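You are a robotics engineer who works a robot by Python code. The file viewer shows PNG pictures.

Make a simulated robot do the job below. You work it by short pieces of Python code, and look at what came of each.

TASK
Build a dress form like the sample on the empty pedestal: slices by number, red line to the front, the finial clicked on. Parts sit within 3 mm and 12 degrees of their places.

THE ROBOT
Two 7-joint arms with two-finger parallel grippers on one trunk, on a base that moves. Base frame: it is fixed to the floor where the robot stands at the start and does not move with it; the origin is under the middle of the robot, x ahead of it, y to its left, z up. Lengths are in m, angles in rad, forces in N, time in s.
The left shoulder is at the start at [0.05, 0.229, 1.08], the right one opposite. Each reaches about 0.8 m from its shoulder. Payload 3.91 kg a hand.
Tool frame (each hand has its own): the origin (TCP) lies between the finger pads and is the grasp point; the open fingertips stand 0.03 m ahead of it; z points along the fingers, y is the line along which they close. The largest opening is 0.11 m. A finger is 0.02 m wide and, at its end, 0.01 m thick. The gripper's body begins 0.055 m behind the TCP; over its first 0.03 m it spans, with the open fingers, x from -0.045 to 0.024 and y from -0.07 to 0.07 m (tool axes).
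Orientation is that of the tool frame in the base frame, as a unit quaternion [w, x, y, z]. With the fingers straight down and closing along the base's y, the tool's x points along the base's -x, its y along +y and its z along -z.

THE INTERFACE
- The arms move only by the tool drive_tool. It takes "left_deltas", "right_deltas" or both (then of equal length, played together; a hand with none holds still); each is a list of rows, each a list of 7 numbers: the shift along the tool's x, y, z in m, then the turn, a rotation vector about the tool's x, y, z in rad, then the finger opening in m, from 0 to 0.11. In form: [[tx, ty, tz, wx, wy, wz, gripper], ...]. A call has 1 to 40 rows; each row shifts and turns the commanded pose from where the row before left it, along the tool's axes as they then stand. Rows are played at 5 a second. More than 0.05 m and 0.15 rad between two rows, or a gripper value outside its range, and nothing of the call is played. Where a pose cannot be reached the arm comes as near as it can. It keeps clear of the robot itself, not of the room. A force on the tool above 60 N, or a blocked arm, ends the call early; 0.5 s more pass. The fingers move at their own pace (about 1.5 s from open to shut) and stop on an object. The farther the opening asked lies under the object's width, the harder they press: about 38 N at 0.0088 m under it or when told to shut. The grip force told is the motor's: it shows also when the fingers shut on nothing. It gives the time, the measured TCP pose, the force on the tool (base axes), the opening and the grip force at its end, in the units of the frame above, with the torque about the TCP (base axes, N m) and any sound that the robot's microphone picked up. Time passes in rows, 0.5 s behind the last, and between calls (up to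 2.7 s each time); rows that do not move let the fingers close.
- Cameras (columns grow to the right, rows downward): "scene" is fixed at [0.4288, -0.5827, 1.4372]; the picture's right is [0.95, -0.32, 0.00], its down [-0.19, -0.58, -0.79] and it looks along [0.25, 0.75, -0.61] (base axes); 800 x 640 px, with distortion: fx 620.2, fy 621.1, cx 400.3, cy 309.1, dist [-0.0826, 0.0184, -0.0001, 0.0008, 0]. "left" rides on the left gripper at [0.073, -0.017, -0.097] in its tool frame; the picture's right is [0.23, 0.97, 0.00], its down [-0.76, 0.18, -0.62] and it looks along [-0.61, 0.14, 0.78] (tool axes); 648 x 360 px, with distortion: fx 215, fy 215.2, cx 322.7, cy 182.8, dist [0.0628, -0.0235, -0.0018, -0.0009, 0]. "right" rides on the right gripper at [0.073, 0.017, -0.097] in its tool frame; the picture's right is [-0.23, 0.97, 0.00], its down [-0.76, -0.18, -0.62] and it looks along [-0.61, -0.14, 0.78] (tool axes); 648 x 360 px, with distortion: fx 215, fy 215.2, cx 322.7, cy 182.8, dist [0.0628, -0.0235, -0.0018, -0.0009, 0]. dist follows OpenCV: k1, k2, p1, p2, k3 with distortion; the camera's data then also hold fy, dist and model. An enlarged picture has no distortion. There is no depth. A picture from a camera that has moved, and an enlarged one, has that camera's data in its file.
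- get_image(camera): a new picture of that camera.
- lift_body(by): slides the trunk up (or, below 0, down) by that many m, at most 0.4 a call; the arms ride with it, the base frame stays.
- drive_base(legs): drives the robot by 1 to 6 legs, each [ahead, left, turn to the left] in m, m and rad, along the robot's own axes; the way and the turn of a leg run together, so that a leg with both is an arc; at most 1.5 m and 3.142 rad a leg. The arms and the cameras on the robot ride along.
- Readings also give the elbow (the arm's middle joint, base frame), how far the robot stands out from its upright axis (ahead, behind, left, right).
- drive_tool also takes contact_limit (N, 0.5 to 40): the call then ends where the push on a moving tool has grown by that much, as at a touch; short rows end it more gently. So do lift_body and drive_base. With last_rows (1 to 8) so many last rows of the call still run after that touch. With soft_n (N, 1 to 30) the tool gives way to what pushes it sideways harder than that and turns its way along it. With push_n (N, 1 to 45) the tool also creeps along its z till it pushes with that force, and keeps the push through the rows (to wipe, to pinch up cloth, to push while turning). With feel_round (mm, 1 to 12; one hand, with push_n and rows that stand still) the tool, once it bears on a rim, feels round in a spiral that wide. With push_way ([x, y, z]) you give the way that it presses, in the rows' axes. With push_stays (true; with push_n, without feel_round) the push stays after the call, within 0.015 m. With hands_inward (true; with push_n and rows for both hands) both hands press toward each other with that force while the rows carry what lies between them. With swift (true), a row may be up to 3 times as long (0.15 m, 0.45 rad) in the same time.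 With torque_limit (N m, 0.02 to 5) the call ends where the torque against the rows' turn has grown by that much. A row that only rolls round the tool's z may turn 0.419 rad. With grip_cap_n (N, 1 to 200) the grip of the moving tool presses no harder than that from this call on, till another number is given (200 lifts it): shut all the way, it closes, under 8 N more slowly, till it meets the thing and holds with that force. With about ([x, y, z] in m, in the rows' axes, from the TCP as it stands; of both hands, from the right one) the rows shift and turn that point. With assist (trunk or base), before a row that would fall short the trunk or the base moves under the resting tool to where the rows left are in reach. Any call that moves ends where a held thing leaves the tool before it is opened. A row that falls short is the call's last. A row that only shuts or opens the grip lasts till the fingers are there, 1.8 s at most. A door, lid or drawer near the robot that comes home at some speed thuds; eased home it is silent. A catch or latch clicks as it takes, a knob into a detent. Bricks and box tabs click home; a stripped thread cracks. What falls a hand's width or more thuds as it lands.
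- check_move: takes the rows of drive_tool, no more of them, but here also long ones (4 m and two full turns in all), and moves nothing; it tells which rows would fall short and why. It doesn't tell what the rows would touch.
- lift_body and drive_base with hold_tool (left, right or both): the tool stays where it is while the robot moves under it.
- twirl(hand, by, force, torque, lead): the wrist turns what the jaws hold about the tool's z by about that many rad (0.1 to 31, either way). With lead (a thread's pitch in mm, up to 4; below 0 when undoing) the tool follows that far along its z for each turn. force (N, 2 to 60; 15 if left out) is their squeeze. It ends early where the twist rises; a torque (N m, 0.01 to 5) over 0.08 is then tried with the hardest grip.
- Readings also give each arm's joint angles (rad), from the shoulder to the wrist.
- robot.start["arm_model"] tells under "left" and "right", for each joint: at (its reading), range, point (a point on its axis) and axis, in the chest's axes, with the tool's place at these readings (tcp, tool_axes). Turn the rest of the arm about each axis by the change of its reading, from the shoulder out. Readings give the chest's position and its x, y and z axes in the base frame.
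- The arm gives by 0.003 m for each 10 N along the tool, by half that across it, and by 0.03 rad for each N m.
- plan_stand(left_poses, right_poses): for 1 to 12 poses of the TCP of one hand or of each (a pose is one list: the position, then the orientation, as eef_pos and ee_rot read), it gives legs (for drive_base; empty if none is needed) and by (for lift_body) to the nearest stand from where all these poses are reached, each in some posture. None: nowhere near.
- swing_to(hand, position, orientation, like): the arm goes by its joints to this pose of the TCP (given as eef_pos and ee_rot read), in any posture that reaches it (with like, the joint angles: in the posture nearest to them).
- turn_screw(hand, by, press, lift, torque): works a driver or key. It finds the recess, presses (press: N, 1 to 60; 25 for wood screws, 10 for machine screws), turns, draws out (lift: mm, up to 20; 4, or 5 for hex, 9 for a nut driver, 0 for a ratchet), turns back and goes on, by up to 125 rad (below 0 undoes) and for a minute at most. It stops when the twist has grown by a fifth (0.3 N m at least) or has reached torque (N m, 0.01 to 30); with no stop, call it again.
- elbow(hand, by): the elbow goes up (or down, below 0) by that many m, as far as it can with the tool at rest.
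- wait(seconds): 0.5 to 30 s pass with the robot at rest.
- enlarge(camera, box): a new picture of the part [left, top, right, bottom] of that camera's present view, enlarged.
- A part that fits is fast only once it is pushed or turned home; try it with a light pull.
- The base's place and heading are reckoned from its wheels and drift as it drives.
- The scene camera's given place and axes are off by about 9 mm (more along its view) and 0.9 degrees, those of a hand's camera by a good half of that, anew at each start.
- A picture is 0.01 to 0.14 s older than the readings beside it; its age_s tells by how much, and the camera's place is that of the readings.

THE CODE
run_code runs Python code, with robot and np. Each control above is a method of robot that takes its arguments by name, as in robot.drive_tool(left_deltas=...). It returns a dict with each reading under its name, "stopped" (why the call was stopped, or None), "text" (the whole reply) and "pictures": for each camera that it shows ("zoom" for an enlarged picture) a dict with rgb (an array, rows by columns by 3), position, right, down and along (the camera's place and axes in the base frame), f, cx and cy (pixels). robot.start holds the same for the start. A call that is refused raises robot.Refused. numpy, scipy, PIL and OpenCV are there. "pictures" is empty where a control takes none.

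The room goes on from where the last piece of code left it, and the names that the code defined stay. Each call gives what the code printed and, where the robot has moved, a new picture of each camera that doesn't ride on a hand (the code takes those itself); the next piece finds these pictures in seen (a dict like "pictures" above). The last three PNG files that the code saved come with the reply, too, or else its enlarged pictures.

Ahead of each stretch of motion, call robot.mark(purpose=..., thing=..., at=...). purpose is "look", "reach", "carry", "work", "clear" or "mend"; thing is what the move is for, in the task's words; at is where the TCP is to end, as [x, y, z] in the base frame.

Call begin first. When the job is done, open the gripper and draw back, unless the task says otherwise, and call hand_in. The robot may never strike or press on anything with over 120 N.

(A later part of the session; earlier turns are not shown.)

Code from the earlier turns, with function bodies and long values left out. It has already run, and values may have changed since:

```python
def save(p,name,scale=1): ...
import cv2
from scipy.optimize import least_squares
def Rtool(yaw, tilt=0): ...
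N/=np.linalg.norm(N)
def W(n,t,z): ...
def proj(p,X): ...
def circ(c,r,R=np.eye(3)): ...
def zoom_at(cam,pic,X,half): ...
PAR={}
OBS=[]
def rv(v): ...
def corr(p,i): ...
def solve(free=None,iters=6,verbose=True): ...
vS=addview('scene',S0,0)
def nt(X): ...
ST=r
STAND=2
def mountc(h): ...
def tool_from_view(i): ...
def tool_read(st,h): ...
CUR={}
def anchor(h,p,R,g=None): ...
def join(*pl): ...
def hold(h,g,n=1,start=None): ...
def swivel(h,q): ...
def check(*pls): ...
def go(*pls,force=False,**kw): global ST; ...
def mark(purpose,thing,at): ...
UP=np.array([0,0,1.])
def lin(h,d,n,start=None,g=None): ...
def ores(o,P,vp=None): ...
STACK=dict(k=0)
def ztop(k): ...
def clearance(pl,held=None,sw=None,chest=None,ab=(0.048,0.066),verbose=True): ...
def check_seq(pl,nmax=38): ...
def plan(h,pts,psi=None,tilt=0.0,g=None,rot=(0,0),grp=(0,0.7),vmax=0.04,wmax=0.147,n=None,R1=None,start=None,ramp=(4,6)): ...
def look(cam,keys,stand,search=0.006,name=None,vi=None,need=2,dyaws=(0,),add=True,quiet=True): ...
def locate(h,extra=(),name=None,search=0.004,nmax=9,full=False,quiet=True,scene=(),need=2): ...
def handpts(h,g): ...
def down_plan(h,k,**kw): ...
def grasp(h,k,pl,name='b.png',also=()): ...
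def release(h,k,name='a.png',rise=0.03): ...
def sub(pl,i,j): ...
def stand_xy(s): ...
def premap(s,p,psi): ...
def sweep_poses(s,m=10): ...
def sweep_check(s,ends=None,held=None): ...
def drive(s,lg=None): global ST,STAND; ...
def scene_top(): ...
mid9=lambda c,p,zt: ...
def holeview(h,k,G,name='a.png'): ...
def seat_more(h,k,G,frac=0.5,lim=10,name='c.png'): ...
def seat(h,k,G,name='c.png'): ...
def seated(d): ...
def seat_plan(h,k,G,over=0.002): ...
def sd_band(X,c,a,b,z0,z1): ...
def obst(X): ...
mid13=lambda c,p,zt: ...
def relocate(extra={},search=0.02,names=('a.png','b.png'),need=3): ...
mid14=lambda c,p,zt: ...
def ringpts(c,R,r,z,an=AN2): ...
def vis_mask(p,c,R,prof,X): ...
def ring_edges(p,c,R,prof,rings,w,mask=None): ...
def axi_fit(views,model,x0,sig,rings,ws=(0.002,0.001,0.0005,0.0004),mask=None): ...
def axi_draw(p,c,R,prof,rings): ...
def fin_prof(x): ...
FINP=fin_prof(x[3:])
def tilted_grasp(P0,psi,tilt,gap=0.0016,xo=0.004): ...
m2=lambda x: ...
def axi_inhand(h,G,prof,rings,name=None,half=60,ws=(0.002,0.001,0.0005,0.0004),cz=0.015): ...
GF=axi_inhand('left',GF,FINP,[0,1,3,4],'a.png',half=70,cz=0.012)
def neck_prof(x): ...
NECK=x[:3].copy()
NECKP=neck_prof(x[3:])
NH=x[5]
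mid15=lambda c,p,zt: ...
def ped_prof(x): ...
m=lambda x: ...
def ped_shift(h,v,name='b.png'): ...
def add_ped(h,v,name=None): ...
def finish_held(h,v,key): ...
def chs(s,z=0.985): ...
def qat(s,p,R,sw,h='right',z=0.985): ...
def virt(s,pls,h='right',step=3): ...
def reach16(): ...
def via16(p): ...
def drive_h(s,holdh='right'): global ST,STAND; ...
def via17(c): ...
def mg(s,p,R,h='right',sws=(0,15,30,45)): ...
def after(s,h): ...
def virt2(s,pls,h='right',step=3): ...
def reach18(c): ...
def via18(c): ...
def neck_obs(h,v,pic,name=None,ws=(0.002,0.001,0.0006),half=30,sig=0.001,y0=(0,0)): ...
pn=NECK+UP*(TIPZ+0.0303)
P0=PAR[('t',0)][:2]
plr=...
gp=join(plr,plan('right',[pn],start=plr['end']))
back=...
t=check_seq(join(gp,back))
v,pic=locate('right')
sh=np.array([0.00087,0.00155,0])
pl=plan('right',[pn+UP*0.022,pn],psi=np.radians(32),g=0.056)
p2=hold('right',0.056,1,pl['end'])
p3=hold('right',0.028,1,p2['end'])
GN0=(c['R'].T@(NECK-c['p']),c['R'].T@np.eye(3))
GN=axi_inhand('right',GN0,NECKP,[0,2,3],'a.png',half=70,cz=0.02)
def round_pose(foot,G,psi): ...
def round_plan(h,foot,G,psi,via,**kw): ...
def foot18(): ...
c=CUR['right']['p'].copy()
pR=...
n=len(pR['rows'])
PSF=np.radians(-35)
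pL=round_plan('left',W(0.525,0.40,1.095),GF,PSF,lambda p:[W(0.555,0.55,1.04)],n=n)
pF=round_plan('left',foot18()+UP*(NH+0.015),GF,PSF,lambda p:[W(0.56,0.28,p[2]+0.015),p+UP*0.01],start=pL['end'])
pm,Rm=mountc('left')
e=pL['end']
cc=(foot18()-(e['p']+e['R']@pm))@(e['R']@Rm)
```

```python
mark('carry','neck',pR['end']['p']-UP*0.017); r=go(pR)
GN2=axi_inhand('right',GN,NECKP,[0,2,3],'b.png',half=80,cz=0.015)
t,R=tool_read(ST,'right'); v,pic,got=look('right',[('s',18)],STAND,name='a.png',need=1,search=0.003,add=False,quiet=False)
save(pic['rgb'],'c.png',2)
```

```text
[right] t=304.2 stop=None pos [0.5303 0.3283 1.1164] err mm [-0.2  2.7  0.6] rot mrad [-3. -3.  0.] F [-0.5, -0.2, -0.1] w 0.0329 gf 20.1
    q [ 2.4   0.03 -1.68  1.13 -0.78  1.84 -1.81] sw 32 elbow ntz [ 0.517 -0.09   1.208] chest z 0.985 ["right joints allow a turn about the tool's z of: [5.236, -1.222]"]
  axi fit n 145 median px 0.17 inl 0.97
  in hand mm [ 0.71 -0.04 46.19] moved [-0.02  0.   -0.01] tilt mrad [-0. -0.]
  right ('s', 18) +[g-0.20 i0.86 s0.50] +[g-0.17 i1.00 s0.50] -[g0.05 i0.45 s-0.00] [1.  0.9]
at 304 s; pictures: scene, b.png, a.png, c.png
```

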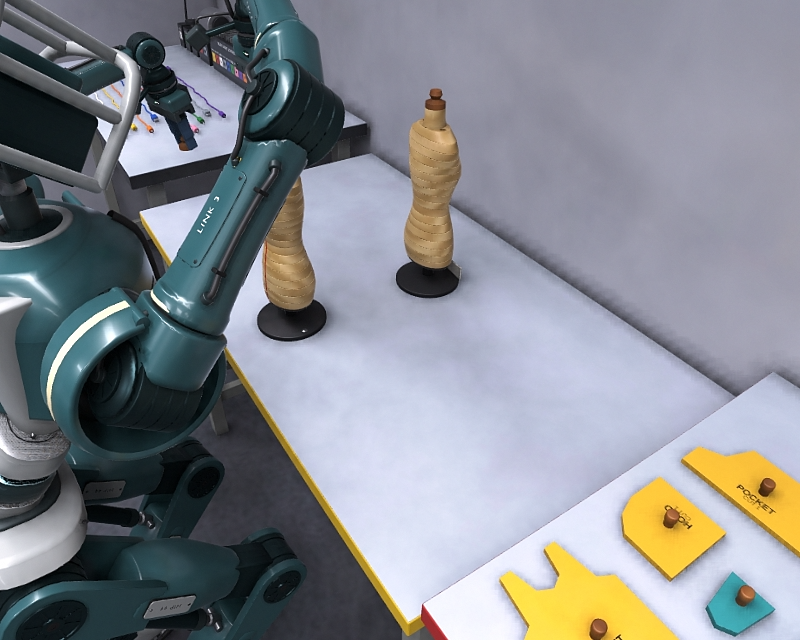

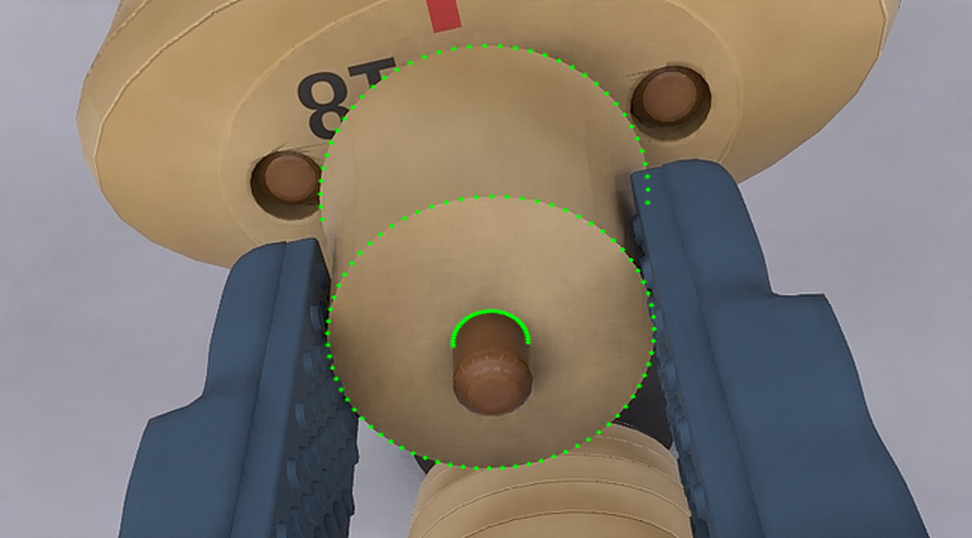

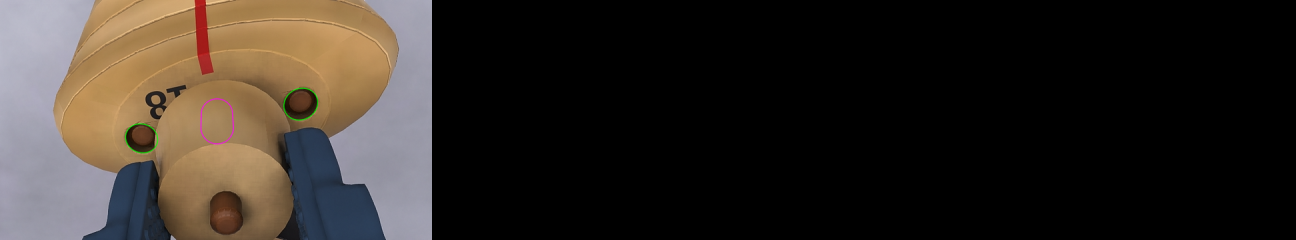

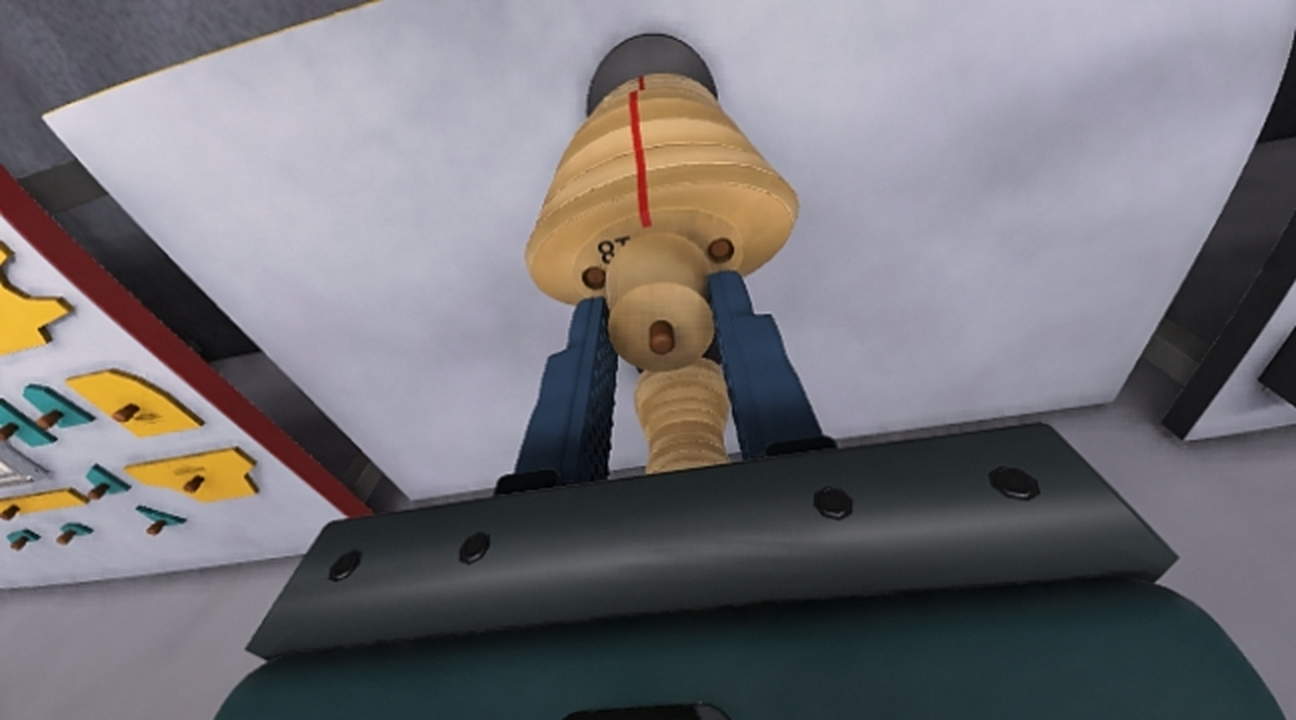

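```python
GN=GN2
v,pic,got=look('right',[('s',18)],STAND,vi=v,need=2,search=0.003)
add_ped('right',v,'b.png')
SD=solve(free=[('view',v),('s',18)],verbose=False); t2,R2=tool_from_view(v); print(np.round((t2-CUR['right']['p'])*1e3,2),np.round(SD[('view',v)][3:]*1e3,2),[np.round(ores(o,PAR),1) for o in OBS if o['v']==v]); anchor('right',t2,R2)
c=CUR['right']; print('neck foot vs place',np.round((c['p']+c['R']@GN[0]-foot18())*1e3,2),'axis',np.round(c['R']@GN[1][:,2],4), np.round((foot18()[:2]-P0)*1e3,2))
```

```text
pedestal seen shifted by mm [0.52 1.09] n 60 median px 0.15
[-0.5   1.23  0.8 ] [0.41 0.49 0.64] [array([-0.5, -0.2])]
neck foot vs place [-0.46  1.04 17.81] axis [-0.0008  0.0045  1.    ] [-0.02 -0.39]
at 304 s; pictures: b.png
```

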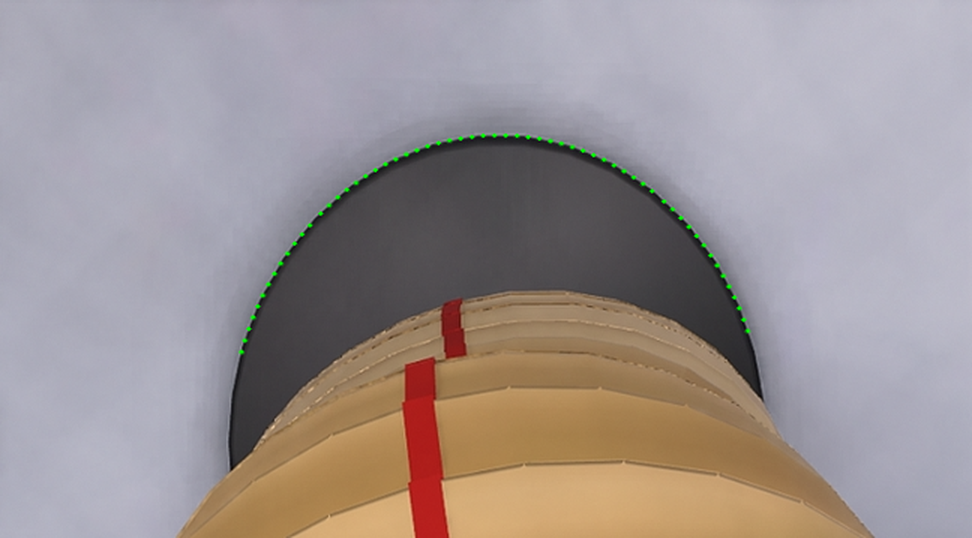

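```python
v,pic,got=look('right',[('s',18)],STAND,vi=v,need=1,search=0.0015,quiet=False,name='a.png')
SD=solve(free=[('view',v),('s',18)],verbose=False); t2,R2=tool_from_view(v); print(np.round((t2-CUR['right']['p'])*1e3,2),np.round(SD[('view',v)][3:]*1e3,2),[np.round(ores(o,PAR),1) for o in OBS if o['v']==v]); anchor('right',t2,R2)
c=CUR['right']; print('neck foot vs place',np.round((c['p']+c['R']@GN[0]-foot18())*1e3,2),'axis',np.round(c['R']@GN[1][:,2],4), np.round((foot18()[:2]-P0)*1e3,2))
```

```text
  right ('s', 18) +[g-0.18 i0.86 s0.50] +[g-0.17 i1.00 s0.50] -[g0.03 i0.39 s0.00] [0.3 0.5]
[-0.49 -0.29 -0.1 ] [0.17 0.17 0.4 ] [array([0. , 0.8]), array([-0.7, -0.6,  0.4,  0.1])]
neck foot vs place [-0.92  0.75 17.71] axis [-0.0014  0.0042  1.    ] [-0.03 -0.39]
at 304 s; pictures: a.png
```

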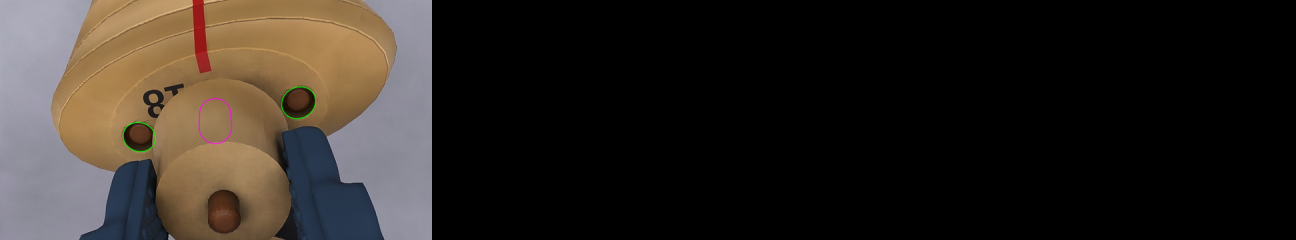

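```python
p,R,tl=round_pose(foot18(),GN,CUR['right']['psi'])
p1=plan('right',[p+UP*0.0145],tilt=tl,R1=R,n=2); p2=lin('right',-UP*0.006,4,p1['end']); p3=lin('right',-UP*0.006,3,p2['end']); p4=lin('right',-UP*0.005,3,p3['end'])
r=go(join(p1,p2,p3,p4),contact_limit=9)
GN3=axi_inhand('right',GN,NECKP,[0,2,3],'b.png',half=80,cz=0.015)
v,pic=locate('right',[('s',18)],name='a.png',need=1,search=0.003)
c=CUR['right']; print('neck foot vs place',np.round((c['p']+c['R']@GN3[0]-foot18())*1e3,2),'axis',np.round(c['R']@GN3[1][:,2],4))
```

```text
[right] t=306.9 stop=None pos [0.5319 0.3248 1.0977] err mm [ 1.3 -0.8  1.4] rot mrad [6. 0. 1.] F [0.1, -0.5, 6.2] w 0.0329 gf 21.2
    q [ 2.39  0.07 -1.71  1.21 -0.78  1.78 -1.8 ] sw 33 elbow ntz [ 0.519 -0.099  1.21 ] chest z 0.984 ["right joints allow a turn about the tool's z of: [5.236, -1.396]"]
  axi fit n 144 median px 0.18 inl 0.98
  in hand mm [ 0.79 -0.02 46.15] moved [ 0.09  0.03 -0.04] tilt mrad [-1.  2.]
  located by [('scene', 0)] max res -1.0 vs cmd mm [ 0.  -0.6  1.4] mrad [7. 1. 2.] sd [0.7 0.7 0.7]
neck foot vs place [-0.14 -0.26 -1.11] axis [ 0.0032 -0.0066  1.    ]
at 307 s; pictures: scene, b.png, a.png
```

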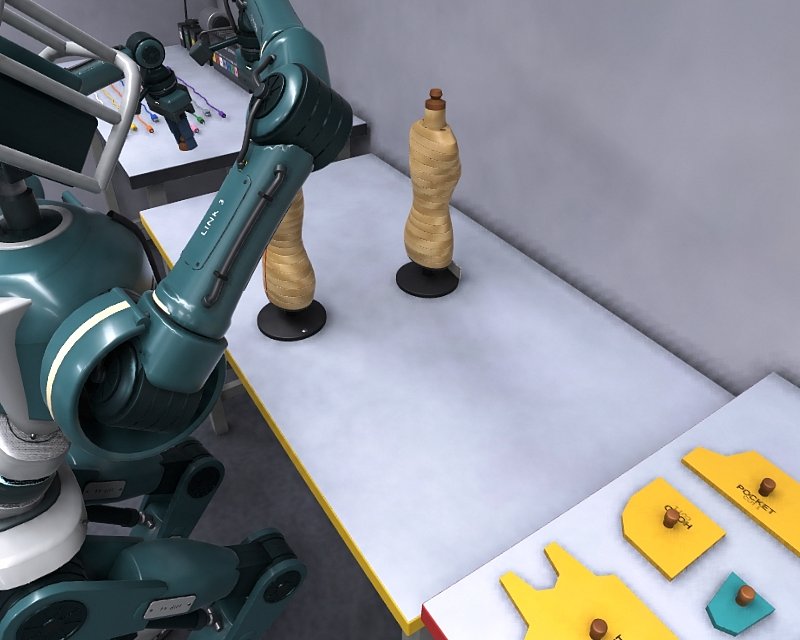

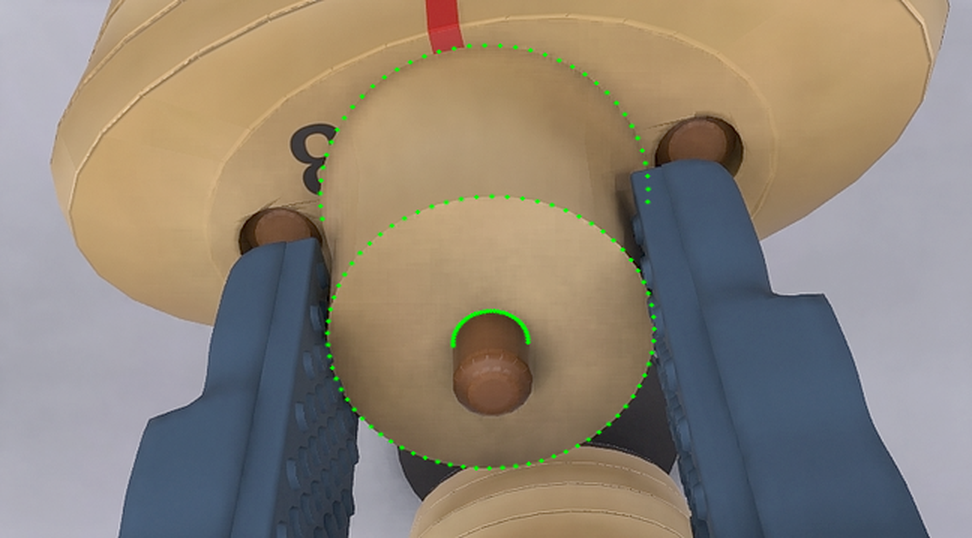

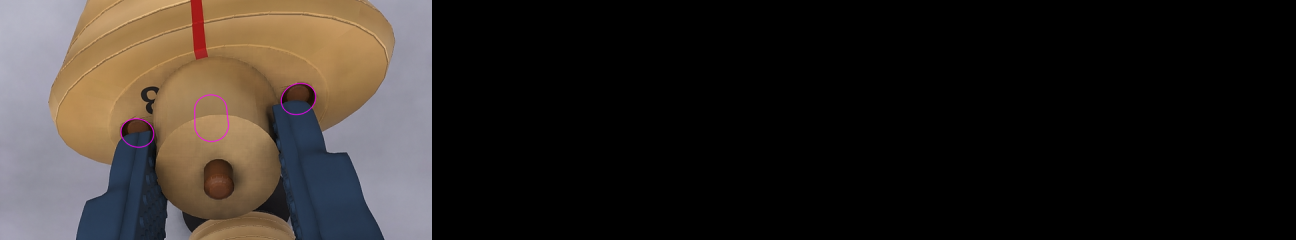

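```python
c=CUR['right']; p1=hold('right',0.054); p2=plan('right',[c['p']+UP*0.04],tilt=c['tilt'],R1=c['R'],start=p1['end'],n=5)
mark('clear','neck',p2['end']['p']); r=go(join(p1,p2)); STACK['extra']=0.027
v,pic=locate('right',[('s',18)],name='a.png',need=1,search=0.003)
pc=corr(pic,v); pz=corr(zoom_at('right',pc,foot18()+UP*0.02,60),v)
m=lambda y:(foot18()+y[:3],rv([y[3],y[4],0]),NECKP)
y=axi_fit([pz],m,np.zeros(5),np.array([0.003]*3+[0.02]*2),[0,2,3]); print('neck vs slice 18 mm',np.round(y[:3]*1e3,2),'tilt mrad',np.round(y[3:]*1e3))
save(axi_draw(pz,*m(y),[0,2,3]),'b.png',1.5); NK=foot18()+np.r_[y[:2],0]
```

```text
[right] t=309.3 stop=None pos [0.5317 0.3252 1.1355] err mm [ 1.1  0.1 -2.2] rot mrad [-0. -3.  1.] F [0.0, -0.3, 0.7] w 0.0539 gf 0.0
    q [ 2.42  0.01 -1.68  1.06 -0.77  1.89 -1.84] sw 33 elbow ntz [ 0.509 -0.086  1.217] chest z 0.984 ["right joints allow a turn about the tool's z of: [5.236, -1.222]"]
  located by [('s', np.int64(2)), ('scene', 0)] max res 0.5 vs cmd mm [ 0.5  0.9 -2.3] mrad [-2. -0. -1.] sd [0.18 0.21 0.45]
  axi fit n 147 median px 0.21 inl 0.95
neck vs slice 18 mm [ 0.09 -0.3  -0.33] tilt mrad [-1.  0.]
at 309 s; pictures: scene, a.png, b.png
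```

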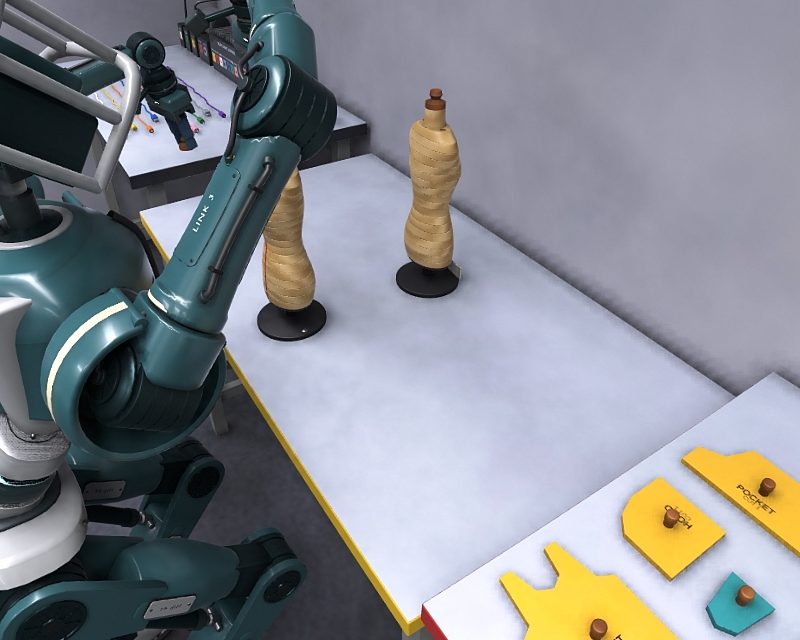

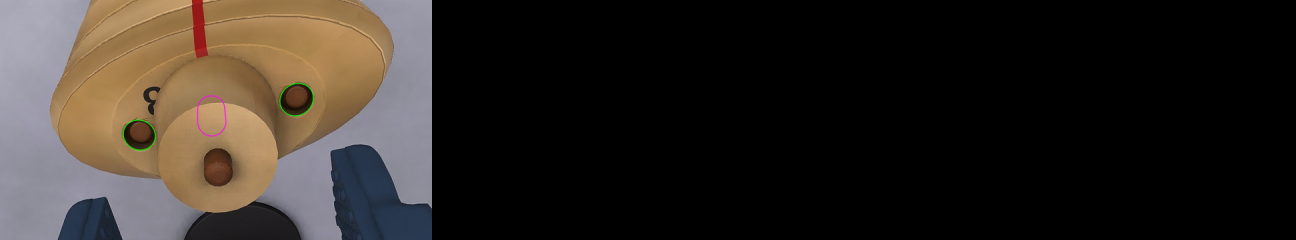

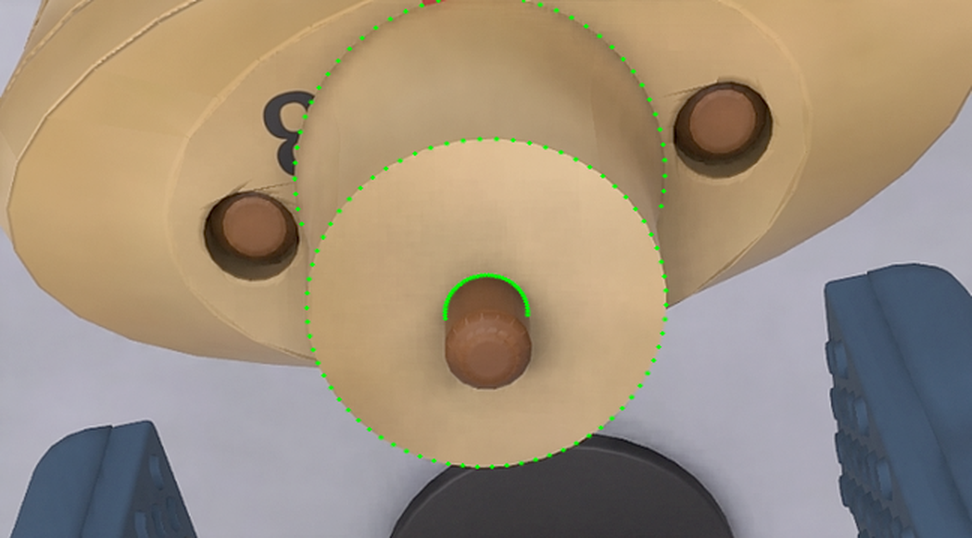

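```python
GF2=axi_inhand('left',GF,FINP,[0,1,3,4],'a.png',half=70,cz=0.012)
GF=GF2; anchor('left',*tool_read(ST,'left')); PSF=np.radians(15)
pL=round_plan('left',NK+UP*(NH+0.016),GF,PSF,lambda p:[W(0.575,0.52,1.05),W(0.585,0.33,p[2]+0.018),p+UP*0.012],vmax=0.038)
n=len(pL['rows'])
pR=plan('right',[W(0.60,0.08,1.135),W(0.61,-0.06,1.05),W(0.61,-0.14,0.95)],psi=np.radians(5),n=n)
clearance(pL); clearance(pR); print(check(pL,pR))
print([round(float(obst(circ(p+R@GF[0],0.017))['stack'].min()),3) for p,R in zip(pL['P'],pL['Rs'])])
print([round(float(np.linalg.norm(a-b)),2) for a,b in zip(pL['P'],pR['P'])])
```

```text
axi fit n 190 median px 0.24 inl 0.92
  in hand mm [ 4.36  0.39 33.46] moved [-0.15  0.06  0.01] tilt mrad [-0.  0.]
  rows 19 clear: {'hand-stack': (0.009, 19)} joint margins [ 0.46  0.65  0.43  0.81  0.9  -0.08  1.79]
  rows 19 clear: {'hand-stack': (0.006, 4)} joint margins [ 0.01  0.41 -0.15  0.42  1.99  0.11  0.88]
every row is in reach
[0.414, 0.411, 0.4, 0.377, 0.347, 0.314, 0.281, 0.249, 0.216, 0.183, 0.149, 0.116, 0.086, 0.062, 0.05, 0.022, 0.016, 0.013, 0.009, 0.007]
[0.53, 0.53, 0.53, 0.52, 0.5, 0.49, 0.48, 0.47, 0.45, 0.44, 0.43, 0.42, 0.41, 0.4, 0.39, 0.38, 0.38, 0.37, 0.37, 0.37]
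at 309 s; pictures: scene, a.png
```

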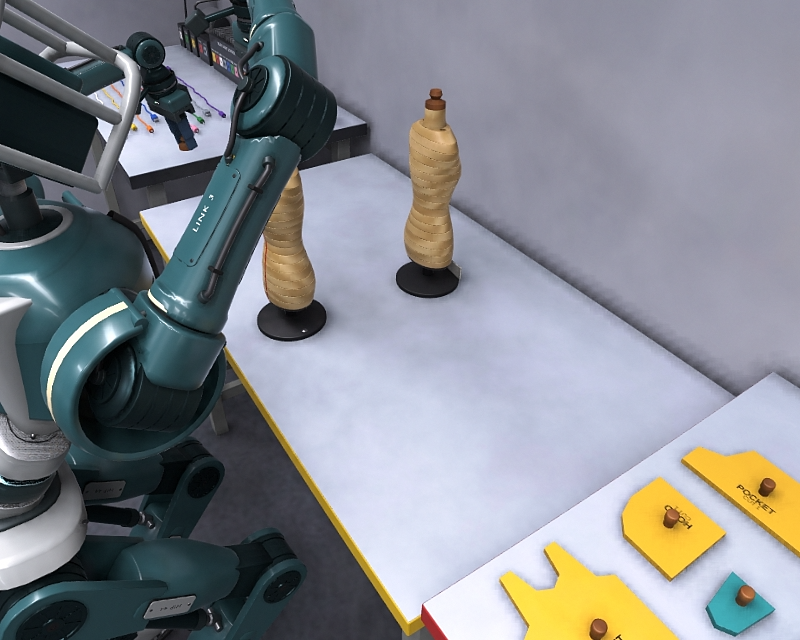

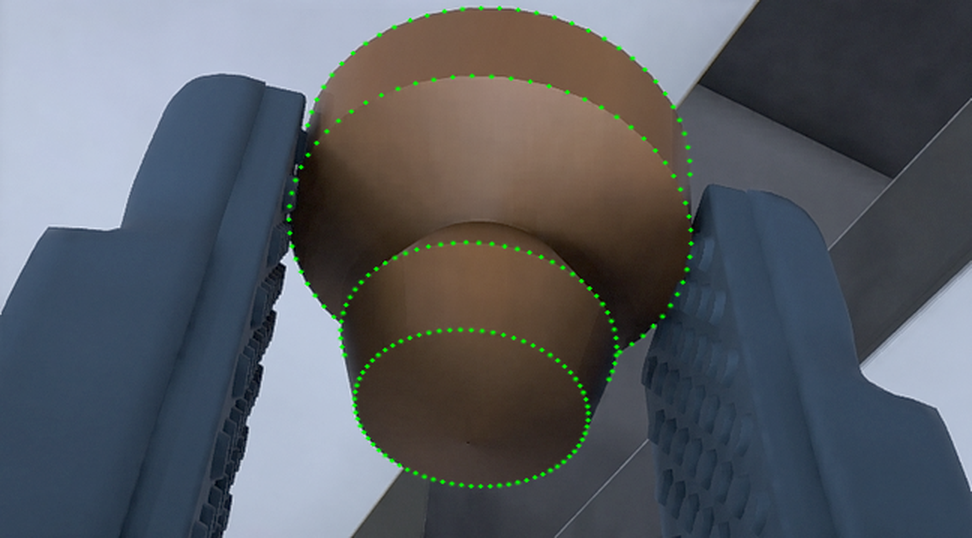

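```python
PSF=np.radians(5)
pL=round_plan('left',NK+UP*(NH+0.017),GF,PSF,lambda p:[W(0.575,0.52,1.05),W(0.585,0.33,p[2]+0.018),p+UP*0.012],vmax=0.038)
n=len(pL['rows'])
pR=plan('right',[W(0.60,0.09,1.15),W(0.605,-0.01,1.125),W(0.61,-0.09,1.04),W(0.61,-0.13,0.96)],psi=np.radians(10),n=n)
bL,_=clearance(pL,sw=15); bR,_=clearance(pR); t=check(pL,pR); print(t)
print([round(float(obst(handpts('right',0.054)@R.T+p)['stack'].min()),3) for p,R in zip(pR['P'],pR['Rs'])][:9])
if bR['hand-stack'][0]>0.011 and 'short' not in t:
    mark('carry','finial',pL['end']['p']-UP*0.017); r=go(pL,pR)
    GF2=axi_inhand('left',GF,FINP,[0,1,3,4],'b.png',half=85,cz=-0.005)
    pic=robot.get_image(camera='left')['pictures']['left']; save(pic['rgb'],'c.png',2)
```

```text
rows 19 clear: {'hand-stack': (0.01, 19)} joint margins [ 0.04  0.75 -0.24  0.82  0.68  0.17  2.06]
  rows 19 clear: {'hand-stack': (0.015, 1)} joint margins [ 0.03  0.41 -0.09  0.44  2.01  0.11  0.81]
every row is in reach
[0.016, 0.015, 0.016, 0.018, 0.02, 0.03, 0.052, 0.058, 0.068]
[left] t=313.3 stop=None pos [0.5273 0.3259 1.1351] err mm [1.1 1.2 1.9] rot mrad [-2. -1.  1.] F [0.2, -0.6, 0.7] w 0.0327 gf 33.6
    q [ 2.51  0.35 -1.69  1.48  2.26 -1.67  0.83] sw 30 elbow ntz [0.389 0.431 1.224] chest z 0.985 ["left joints allow a turn about the tool's z of: [4.014, -2.443]", "right joints allow a turn about the tool's z of: [5.061, -1.047]"]
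[right] t=313.3 stop=None pos [0.6248 0.0281 0.9599] err mm [ 1.8  0.2 -0.1] rot mrad [2. 2. 7.] F [0.0, 0.3, -0.2] w 0.0539 gf 0.0
    q [ 2.33  1.13 -1.87  2.07 -1.1   1.76 -1.95] sw 3 elbow ntz [ 0.464 -0.387  1.083] chest z 0.985 ["left joints allow a turn about the tool's z of: [4.014, -2.443]", "right joints allow a turn about the tool's z of: [5.061, -1.047]"]
  axi fit n 176 median px 0.24 inl 0.89
  in hand mm [ 4.38  0.35 33.46] moved [ 0.02 -0.03  0.  ] tilt mrad [-0.  2.]
at 313 s; pictures: scene, b.png, c.png
```

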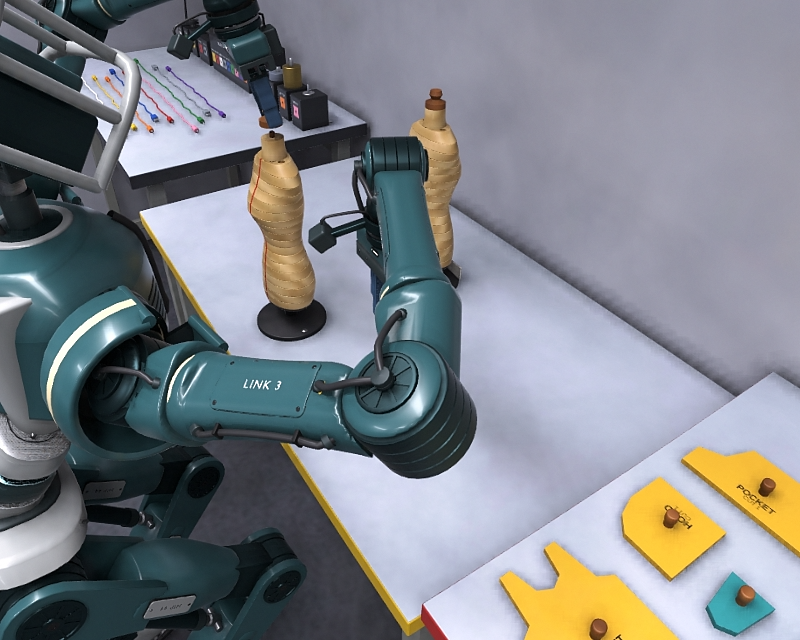

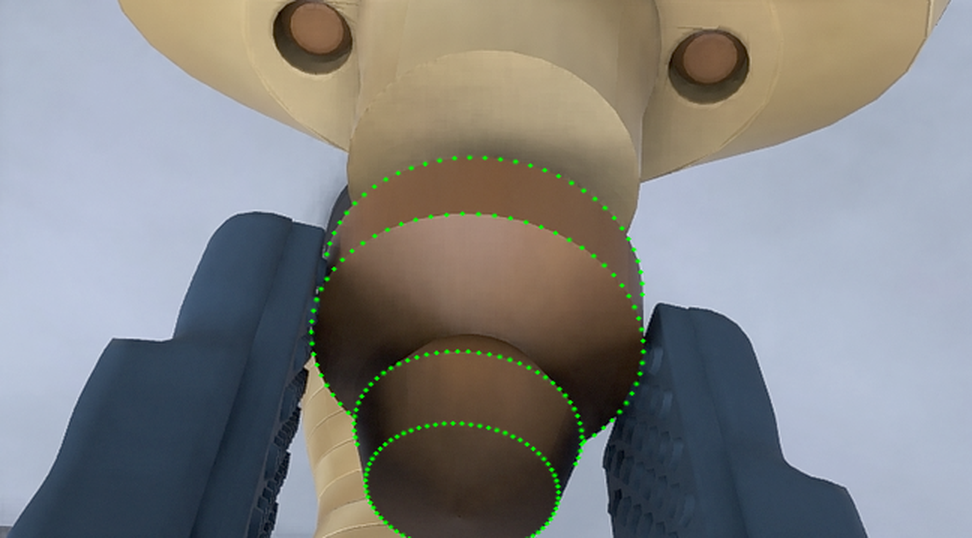

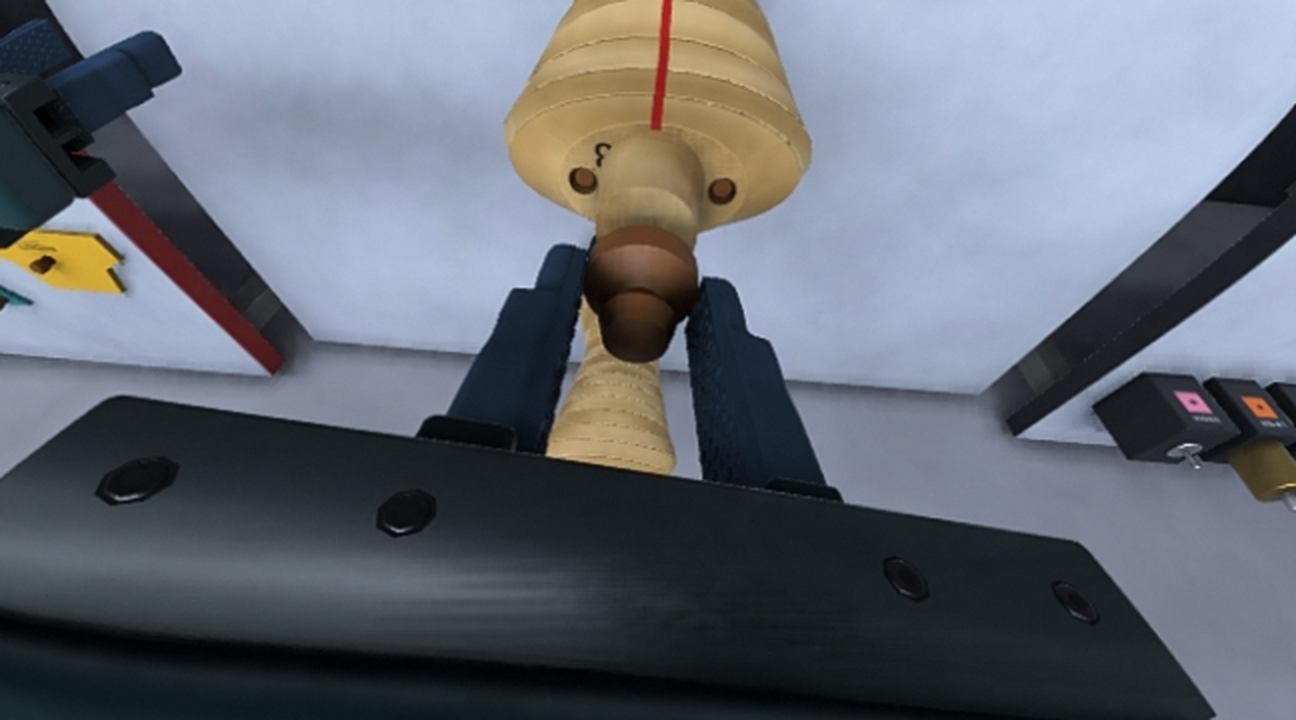

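```python
GF=GF2
v,pic=locate('left',[('s',18)],name='a.png',need=1,search=0.005)
NK=foot18()+np.array([0.00009,-0.0003,0])
c=CUR['left']; F0=c['p']+c['R']@GF[0]; RF=c['R']@GF[1]; print('finial foot vs neck top',np.round((F0-NK-UP*NH)*1e3,2),'axis',np.round(RF[:,2],4))
ps_=corr(robot.get_image(camera='scene')['pictures']['scene'],vS); pz=corr(zoom_at('scene',ps_,NK+UP*0.035,66),vS)
im=cv2.resize(pz['rgb'],None,fx=2,fy=2,interpolation=cv2.INTER_CUBIC)
for C,col in [(circ(NK,NECKP[0][0]),(0,255,0)),(circ(NK+UP*NH,NECKP[2][0]),(0,255,0)),(circ(NK+UP*0.037,0.0039),(0,255,0)),(circ(F0,FINP[0][0],RF),(255,0,255)),(circ(F0+RF[:,2]*FINP[1][1],FINP[1][0],RF),(255,0,255))]:
    for u in proj(pz,C)*2+0.5: cv2.circle(im,tuple(np.round(u).astype(int)),1,col,-1)
save(im[340:940,500:1100],'b.png',1.5)
```

```text
located by [('s', np.int64(2)), ('scene', np.int64(1))] max res 0.2 vs cmd mm [0.4 0.3 1.5] mrad [-1. -1.  1.] sd [0.16 0.21 0.37]
finial foot vs neck top [ 0.36  0.25 18.49] axis [0.0006 0.0022 1.    ]
at 313 s; pictures: a.png, b.png
```

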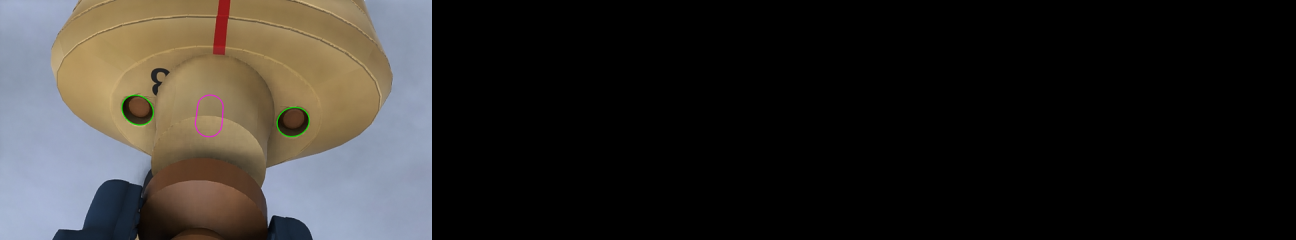

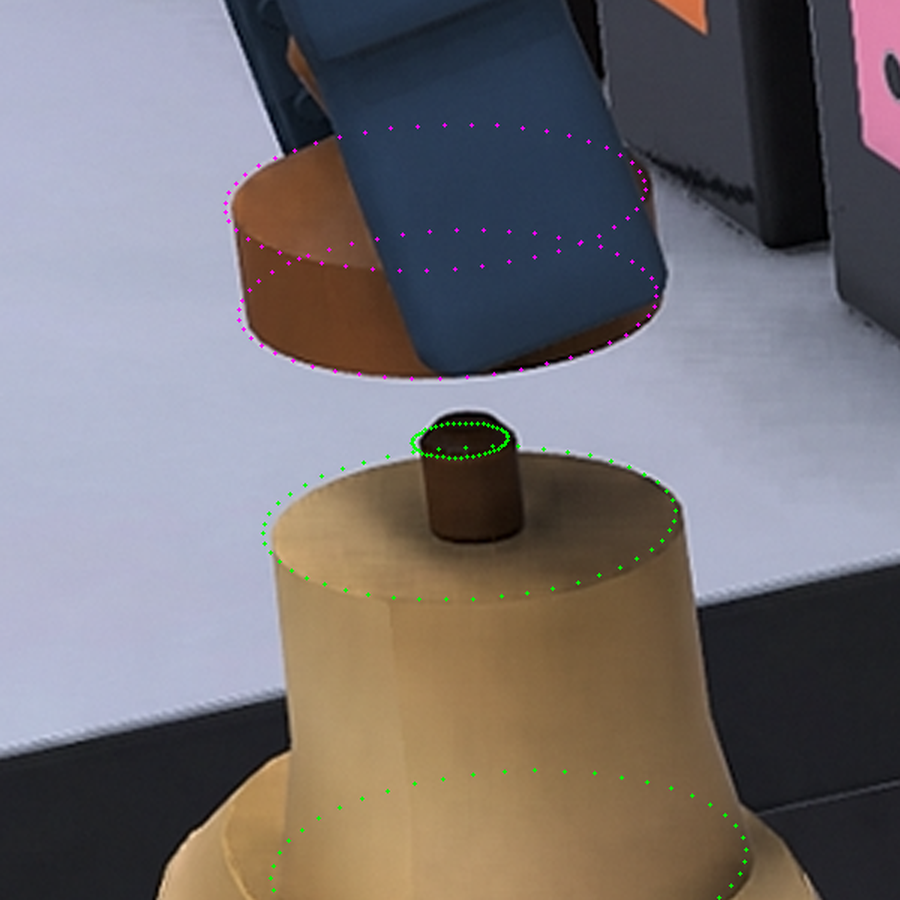

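```python
def snd(r): print([l for l in r['text'].split('\n') if not any(l.startswith(x) for x in ('t:','left_','right_','trunk travel','robot x','stands out','chest ','left joints','right joints'))])
NT=NK+UP*NH+np.array([0.00015,0,0])
p,R,tl=round_pose(NT,GF,CUR['left']['psi'])
p1=plan('left',[p+UP*0.012],tilt=tl,R1=R,n=2); p2=lin('left',-UP*0.006,4,p1['end']); p3=lin('left',-UP*0.009,6,p2['end'])
mark('work','finial',p); r=go(join(p1,p2,p3),contact_limit=10); snd(r)
def finlook(name='b.png'):
    global GFn
    GFn=axi_inhand('left',GF,FINP,[0,1,3,4],'c.png',half=85,cz=-0.005)
    t,R=tool_read(ST,'left'); print('  by reading: foot vs neck top',np.round((t+R@GFn[0]-NT)*1e3,2))
    ps_=corr(robot.get_image(camera='scene')['pictures']['scene'],vS); pz=corr(zoom_at('scene',ps_,NK+UP*0.025,66),vS)
    save(cv2.resize(pz['rgb'],None,fx=2,fy=2,interpolation=cv2.INTER_CUBIC)[300:980,460:1140],name,1.3)
finlook()
```

```text
[left] t=316.0 stop=None pos [0.5258 0.3255 1.1153] err mm [-0.6  0.9  2.1] rot mrad [-1. -4.  3.] F [0.5, 0.6, 6.9] w 0.0327 gf 33.3
    q [ 2.49  0.37 -1.7   1.56  2.24 -1.63  0.87] sw 30 elbow ntz [0.391 0.436 1.22 ] chest z 0.985 ["left joints allow a turn about the tool's z of: [4.014, -2.443]", 'heard: snap']
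['heard: snap']
  axi fit n 177 median px 0.24 inl 0.90
  in hand mm [ 4.43  0.33 33.43] moved [ 0.05 -0.02 -0.03] tilt mrad [-0.  2.]
  by reading: foot vs neck top [-0.52  0.87 -0.84]
at 316 s; pictures: scene, c.png, b.png
```

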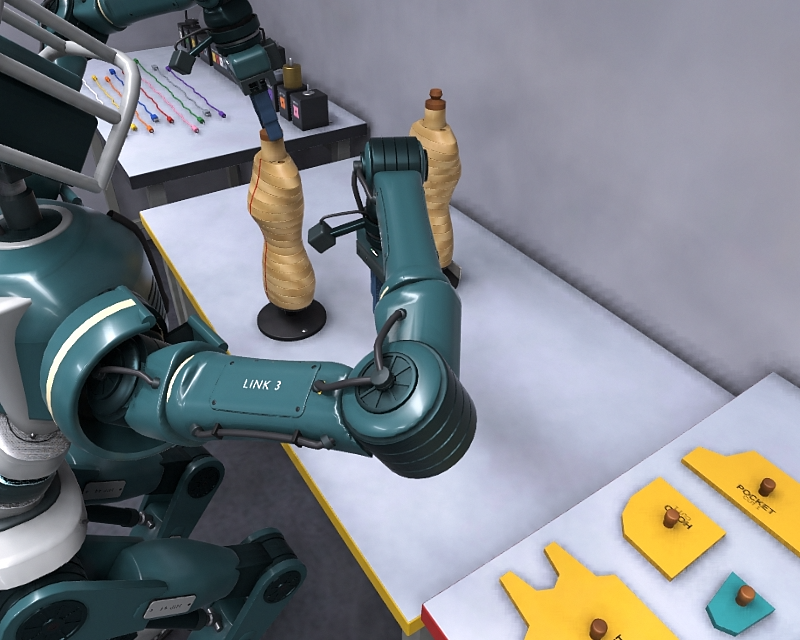

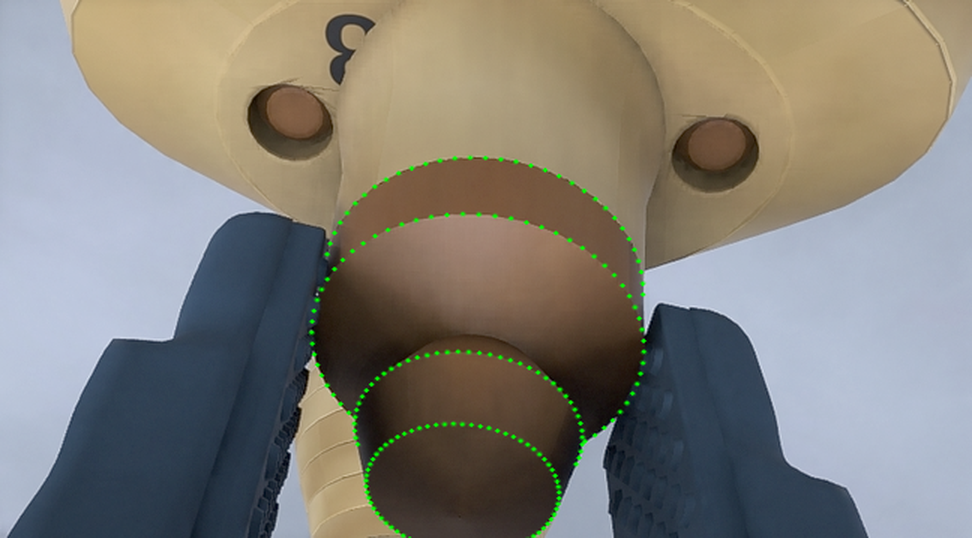

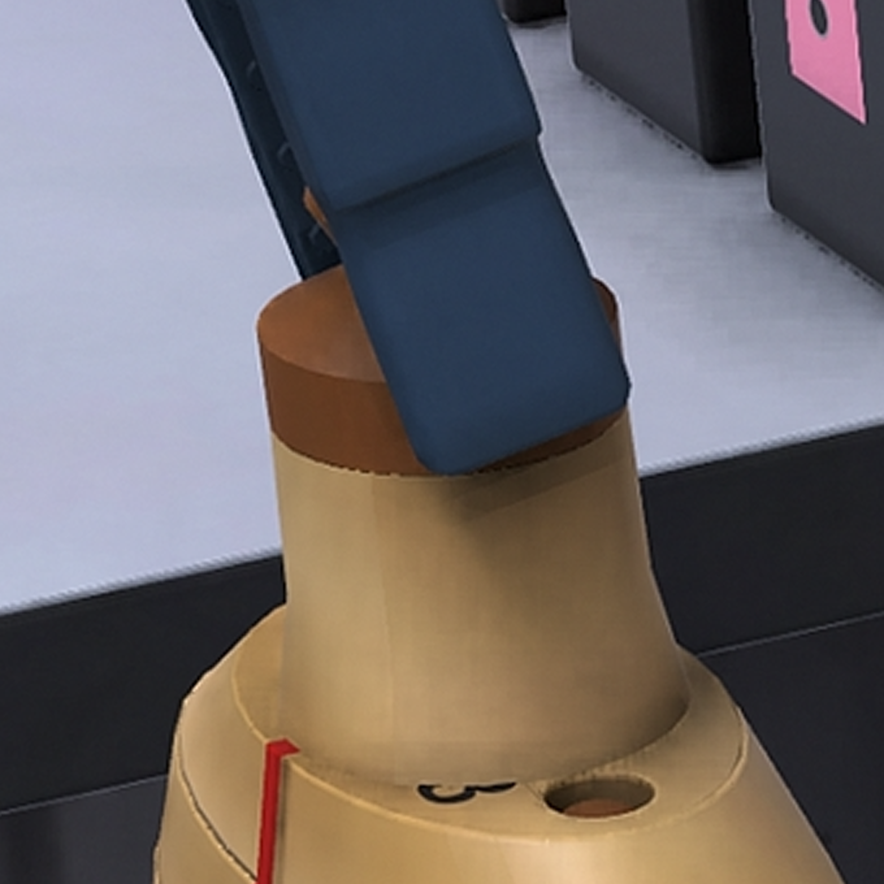

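```python
pl=lin('left',UP*0.007,4); mark('work','finial',pl['end']['p']); r=go(pl); snd(r); finlook()
```

```text
[left] t=317.2 stop=None pos [0.5268 0.3253 1.1193] err mm [ 0.4  0.6 -0.9] rot mrad [-3.  2.  1.] F [-0.6, -0.5, -0.9] w 0.0327 gf 33.9
    q [ 2.49  0.36 -1.69  1.54  2.25 -1.64  0.86] sw 29 elbow ntz [0.393 0.435 1.218] chest z 0.985 ["left joints allow a turn about the tool's z of: [4.014, -2.443]"]
[]
  axi fit n 175 median px 0.24 inl 0.90
  in hand mm [ 4.44  0.34 33.43] moved [ 0.07 -0.01 -0.03] tilt mrad [1. 3.]
  by reading: foot vs neck top [0.27 0.52 3.13]
at 317 s; pictures: scene, c.png, b.png
```

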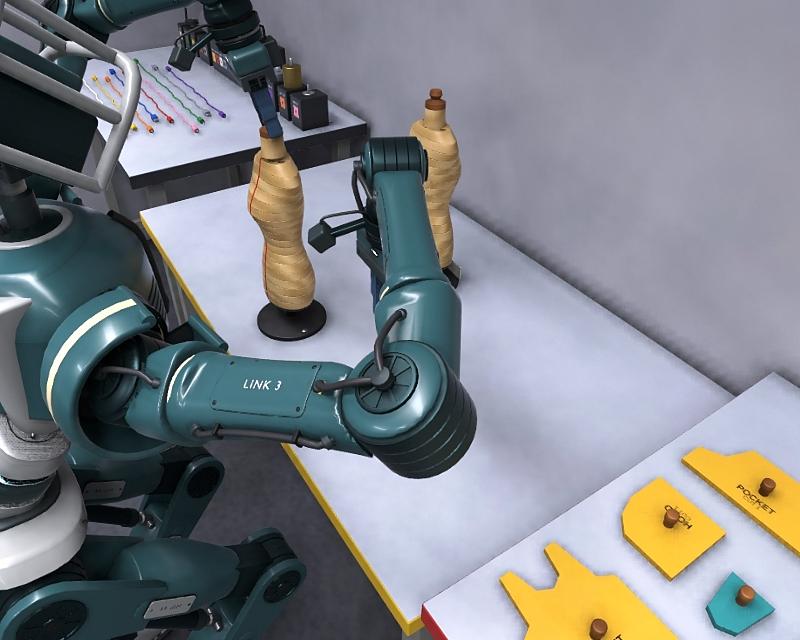

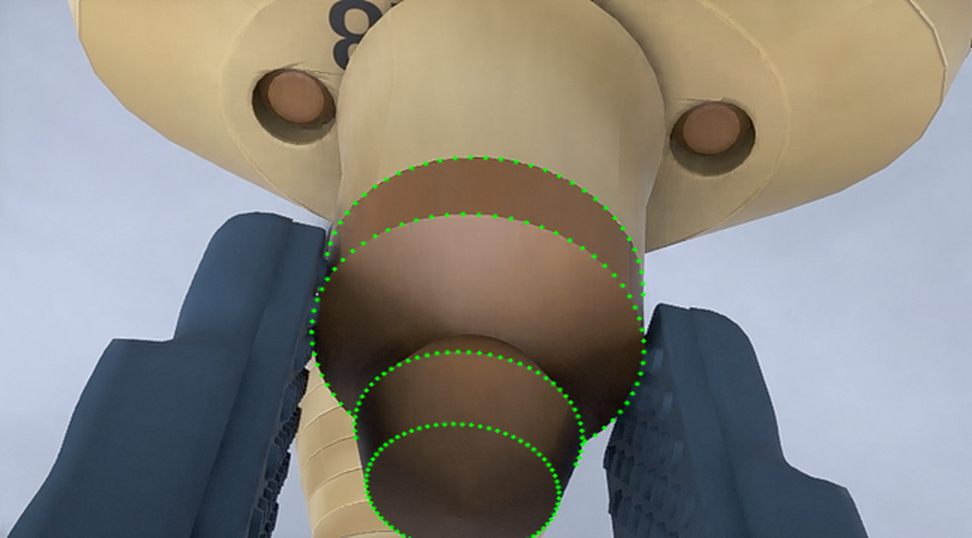

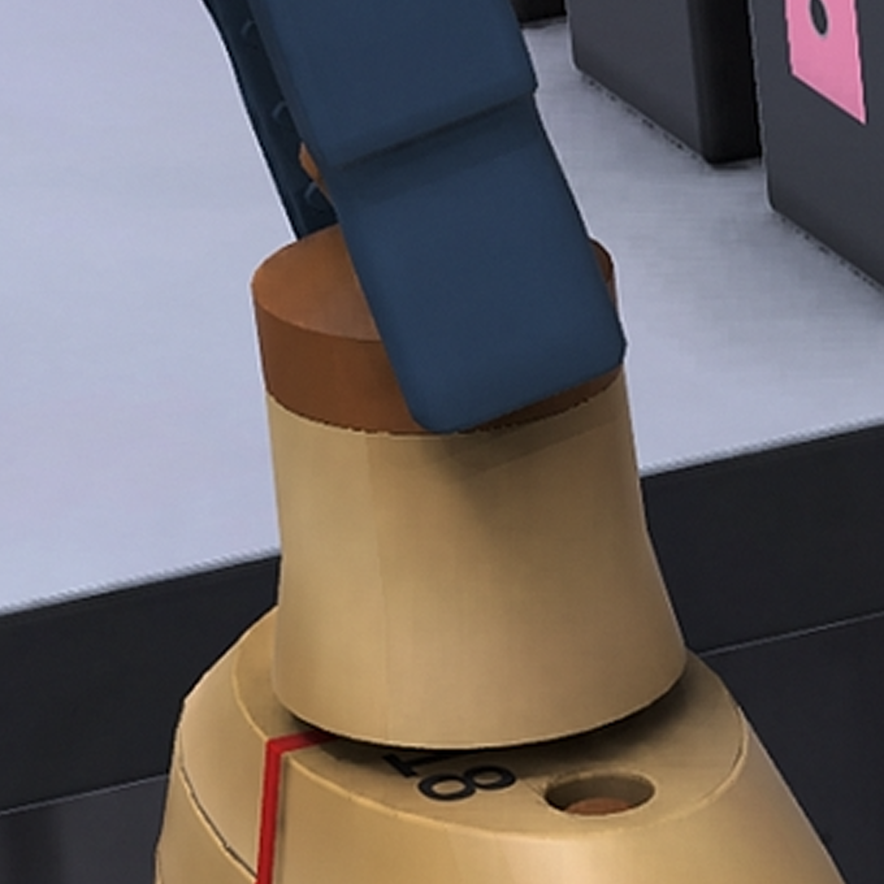

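```python
pl=lin('left',-UP*0.0068,4); mark('work','finial',pl['end']['p']); r=go(pl,contact_limit=12); snd(r); finlook()
c=CUR['left']; p1=hold('left',0.06)
p2=plan('left',[c['p']+UP*0.035-N*0.012,W(0.545,0.23,1.175),W(0.52,0.36,1.14),W(0.53,0.46,1.06)],psi=np.radians(15),tilt=np.radians(8),start=p1['end'],rot=(5,0))
STACK['extra']=0.048
print([round(float(obst(handpts('left',0.06)@R.T+p)['stack'].min()),3) for p,R in zip(p2['P'],p2['Rs'])]); print(check(join(p1,p2)))
```

```text
[left] t=318.3 stop=None pos [0.5262 0.3264 1.1145] err mm [-0.2  1.8  1.1] rot mrad [-1. -4.  3.] F [-0.4, 0.3, 6.4] w 0.0327 gf 33.7
    q [ 2.48  0.37 -1.69  1.56  2.24 -1.63  0.87] sw 29 elbow ntz [0.392 0.436 1.217] chest z 0.985 ["left joints allow a turn about the tool's z of: [4.014, -2.443]"]
[]
  axi fit n 176 median px 0.24 inl 0.91
  in hand mm [ 4.43  0.33 33.45] moved [ 0.05 -0.02 -0.02] tilt mrad [1. 3.]
  by reading: foot vs neck top [-0.14  1.77 -1.65]
[0.009, 0.009, 0.01, 0.01, 0.021, 0.036, 0.062, 0.083, 0.095, 0.114, 0.134, 0.153, 0.165, 0.171, 0.172]
every row is in reach
at 318 s; pictures: scene, c.png, b.png
```

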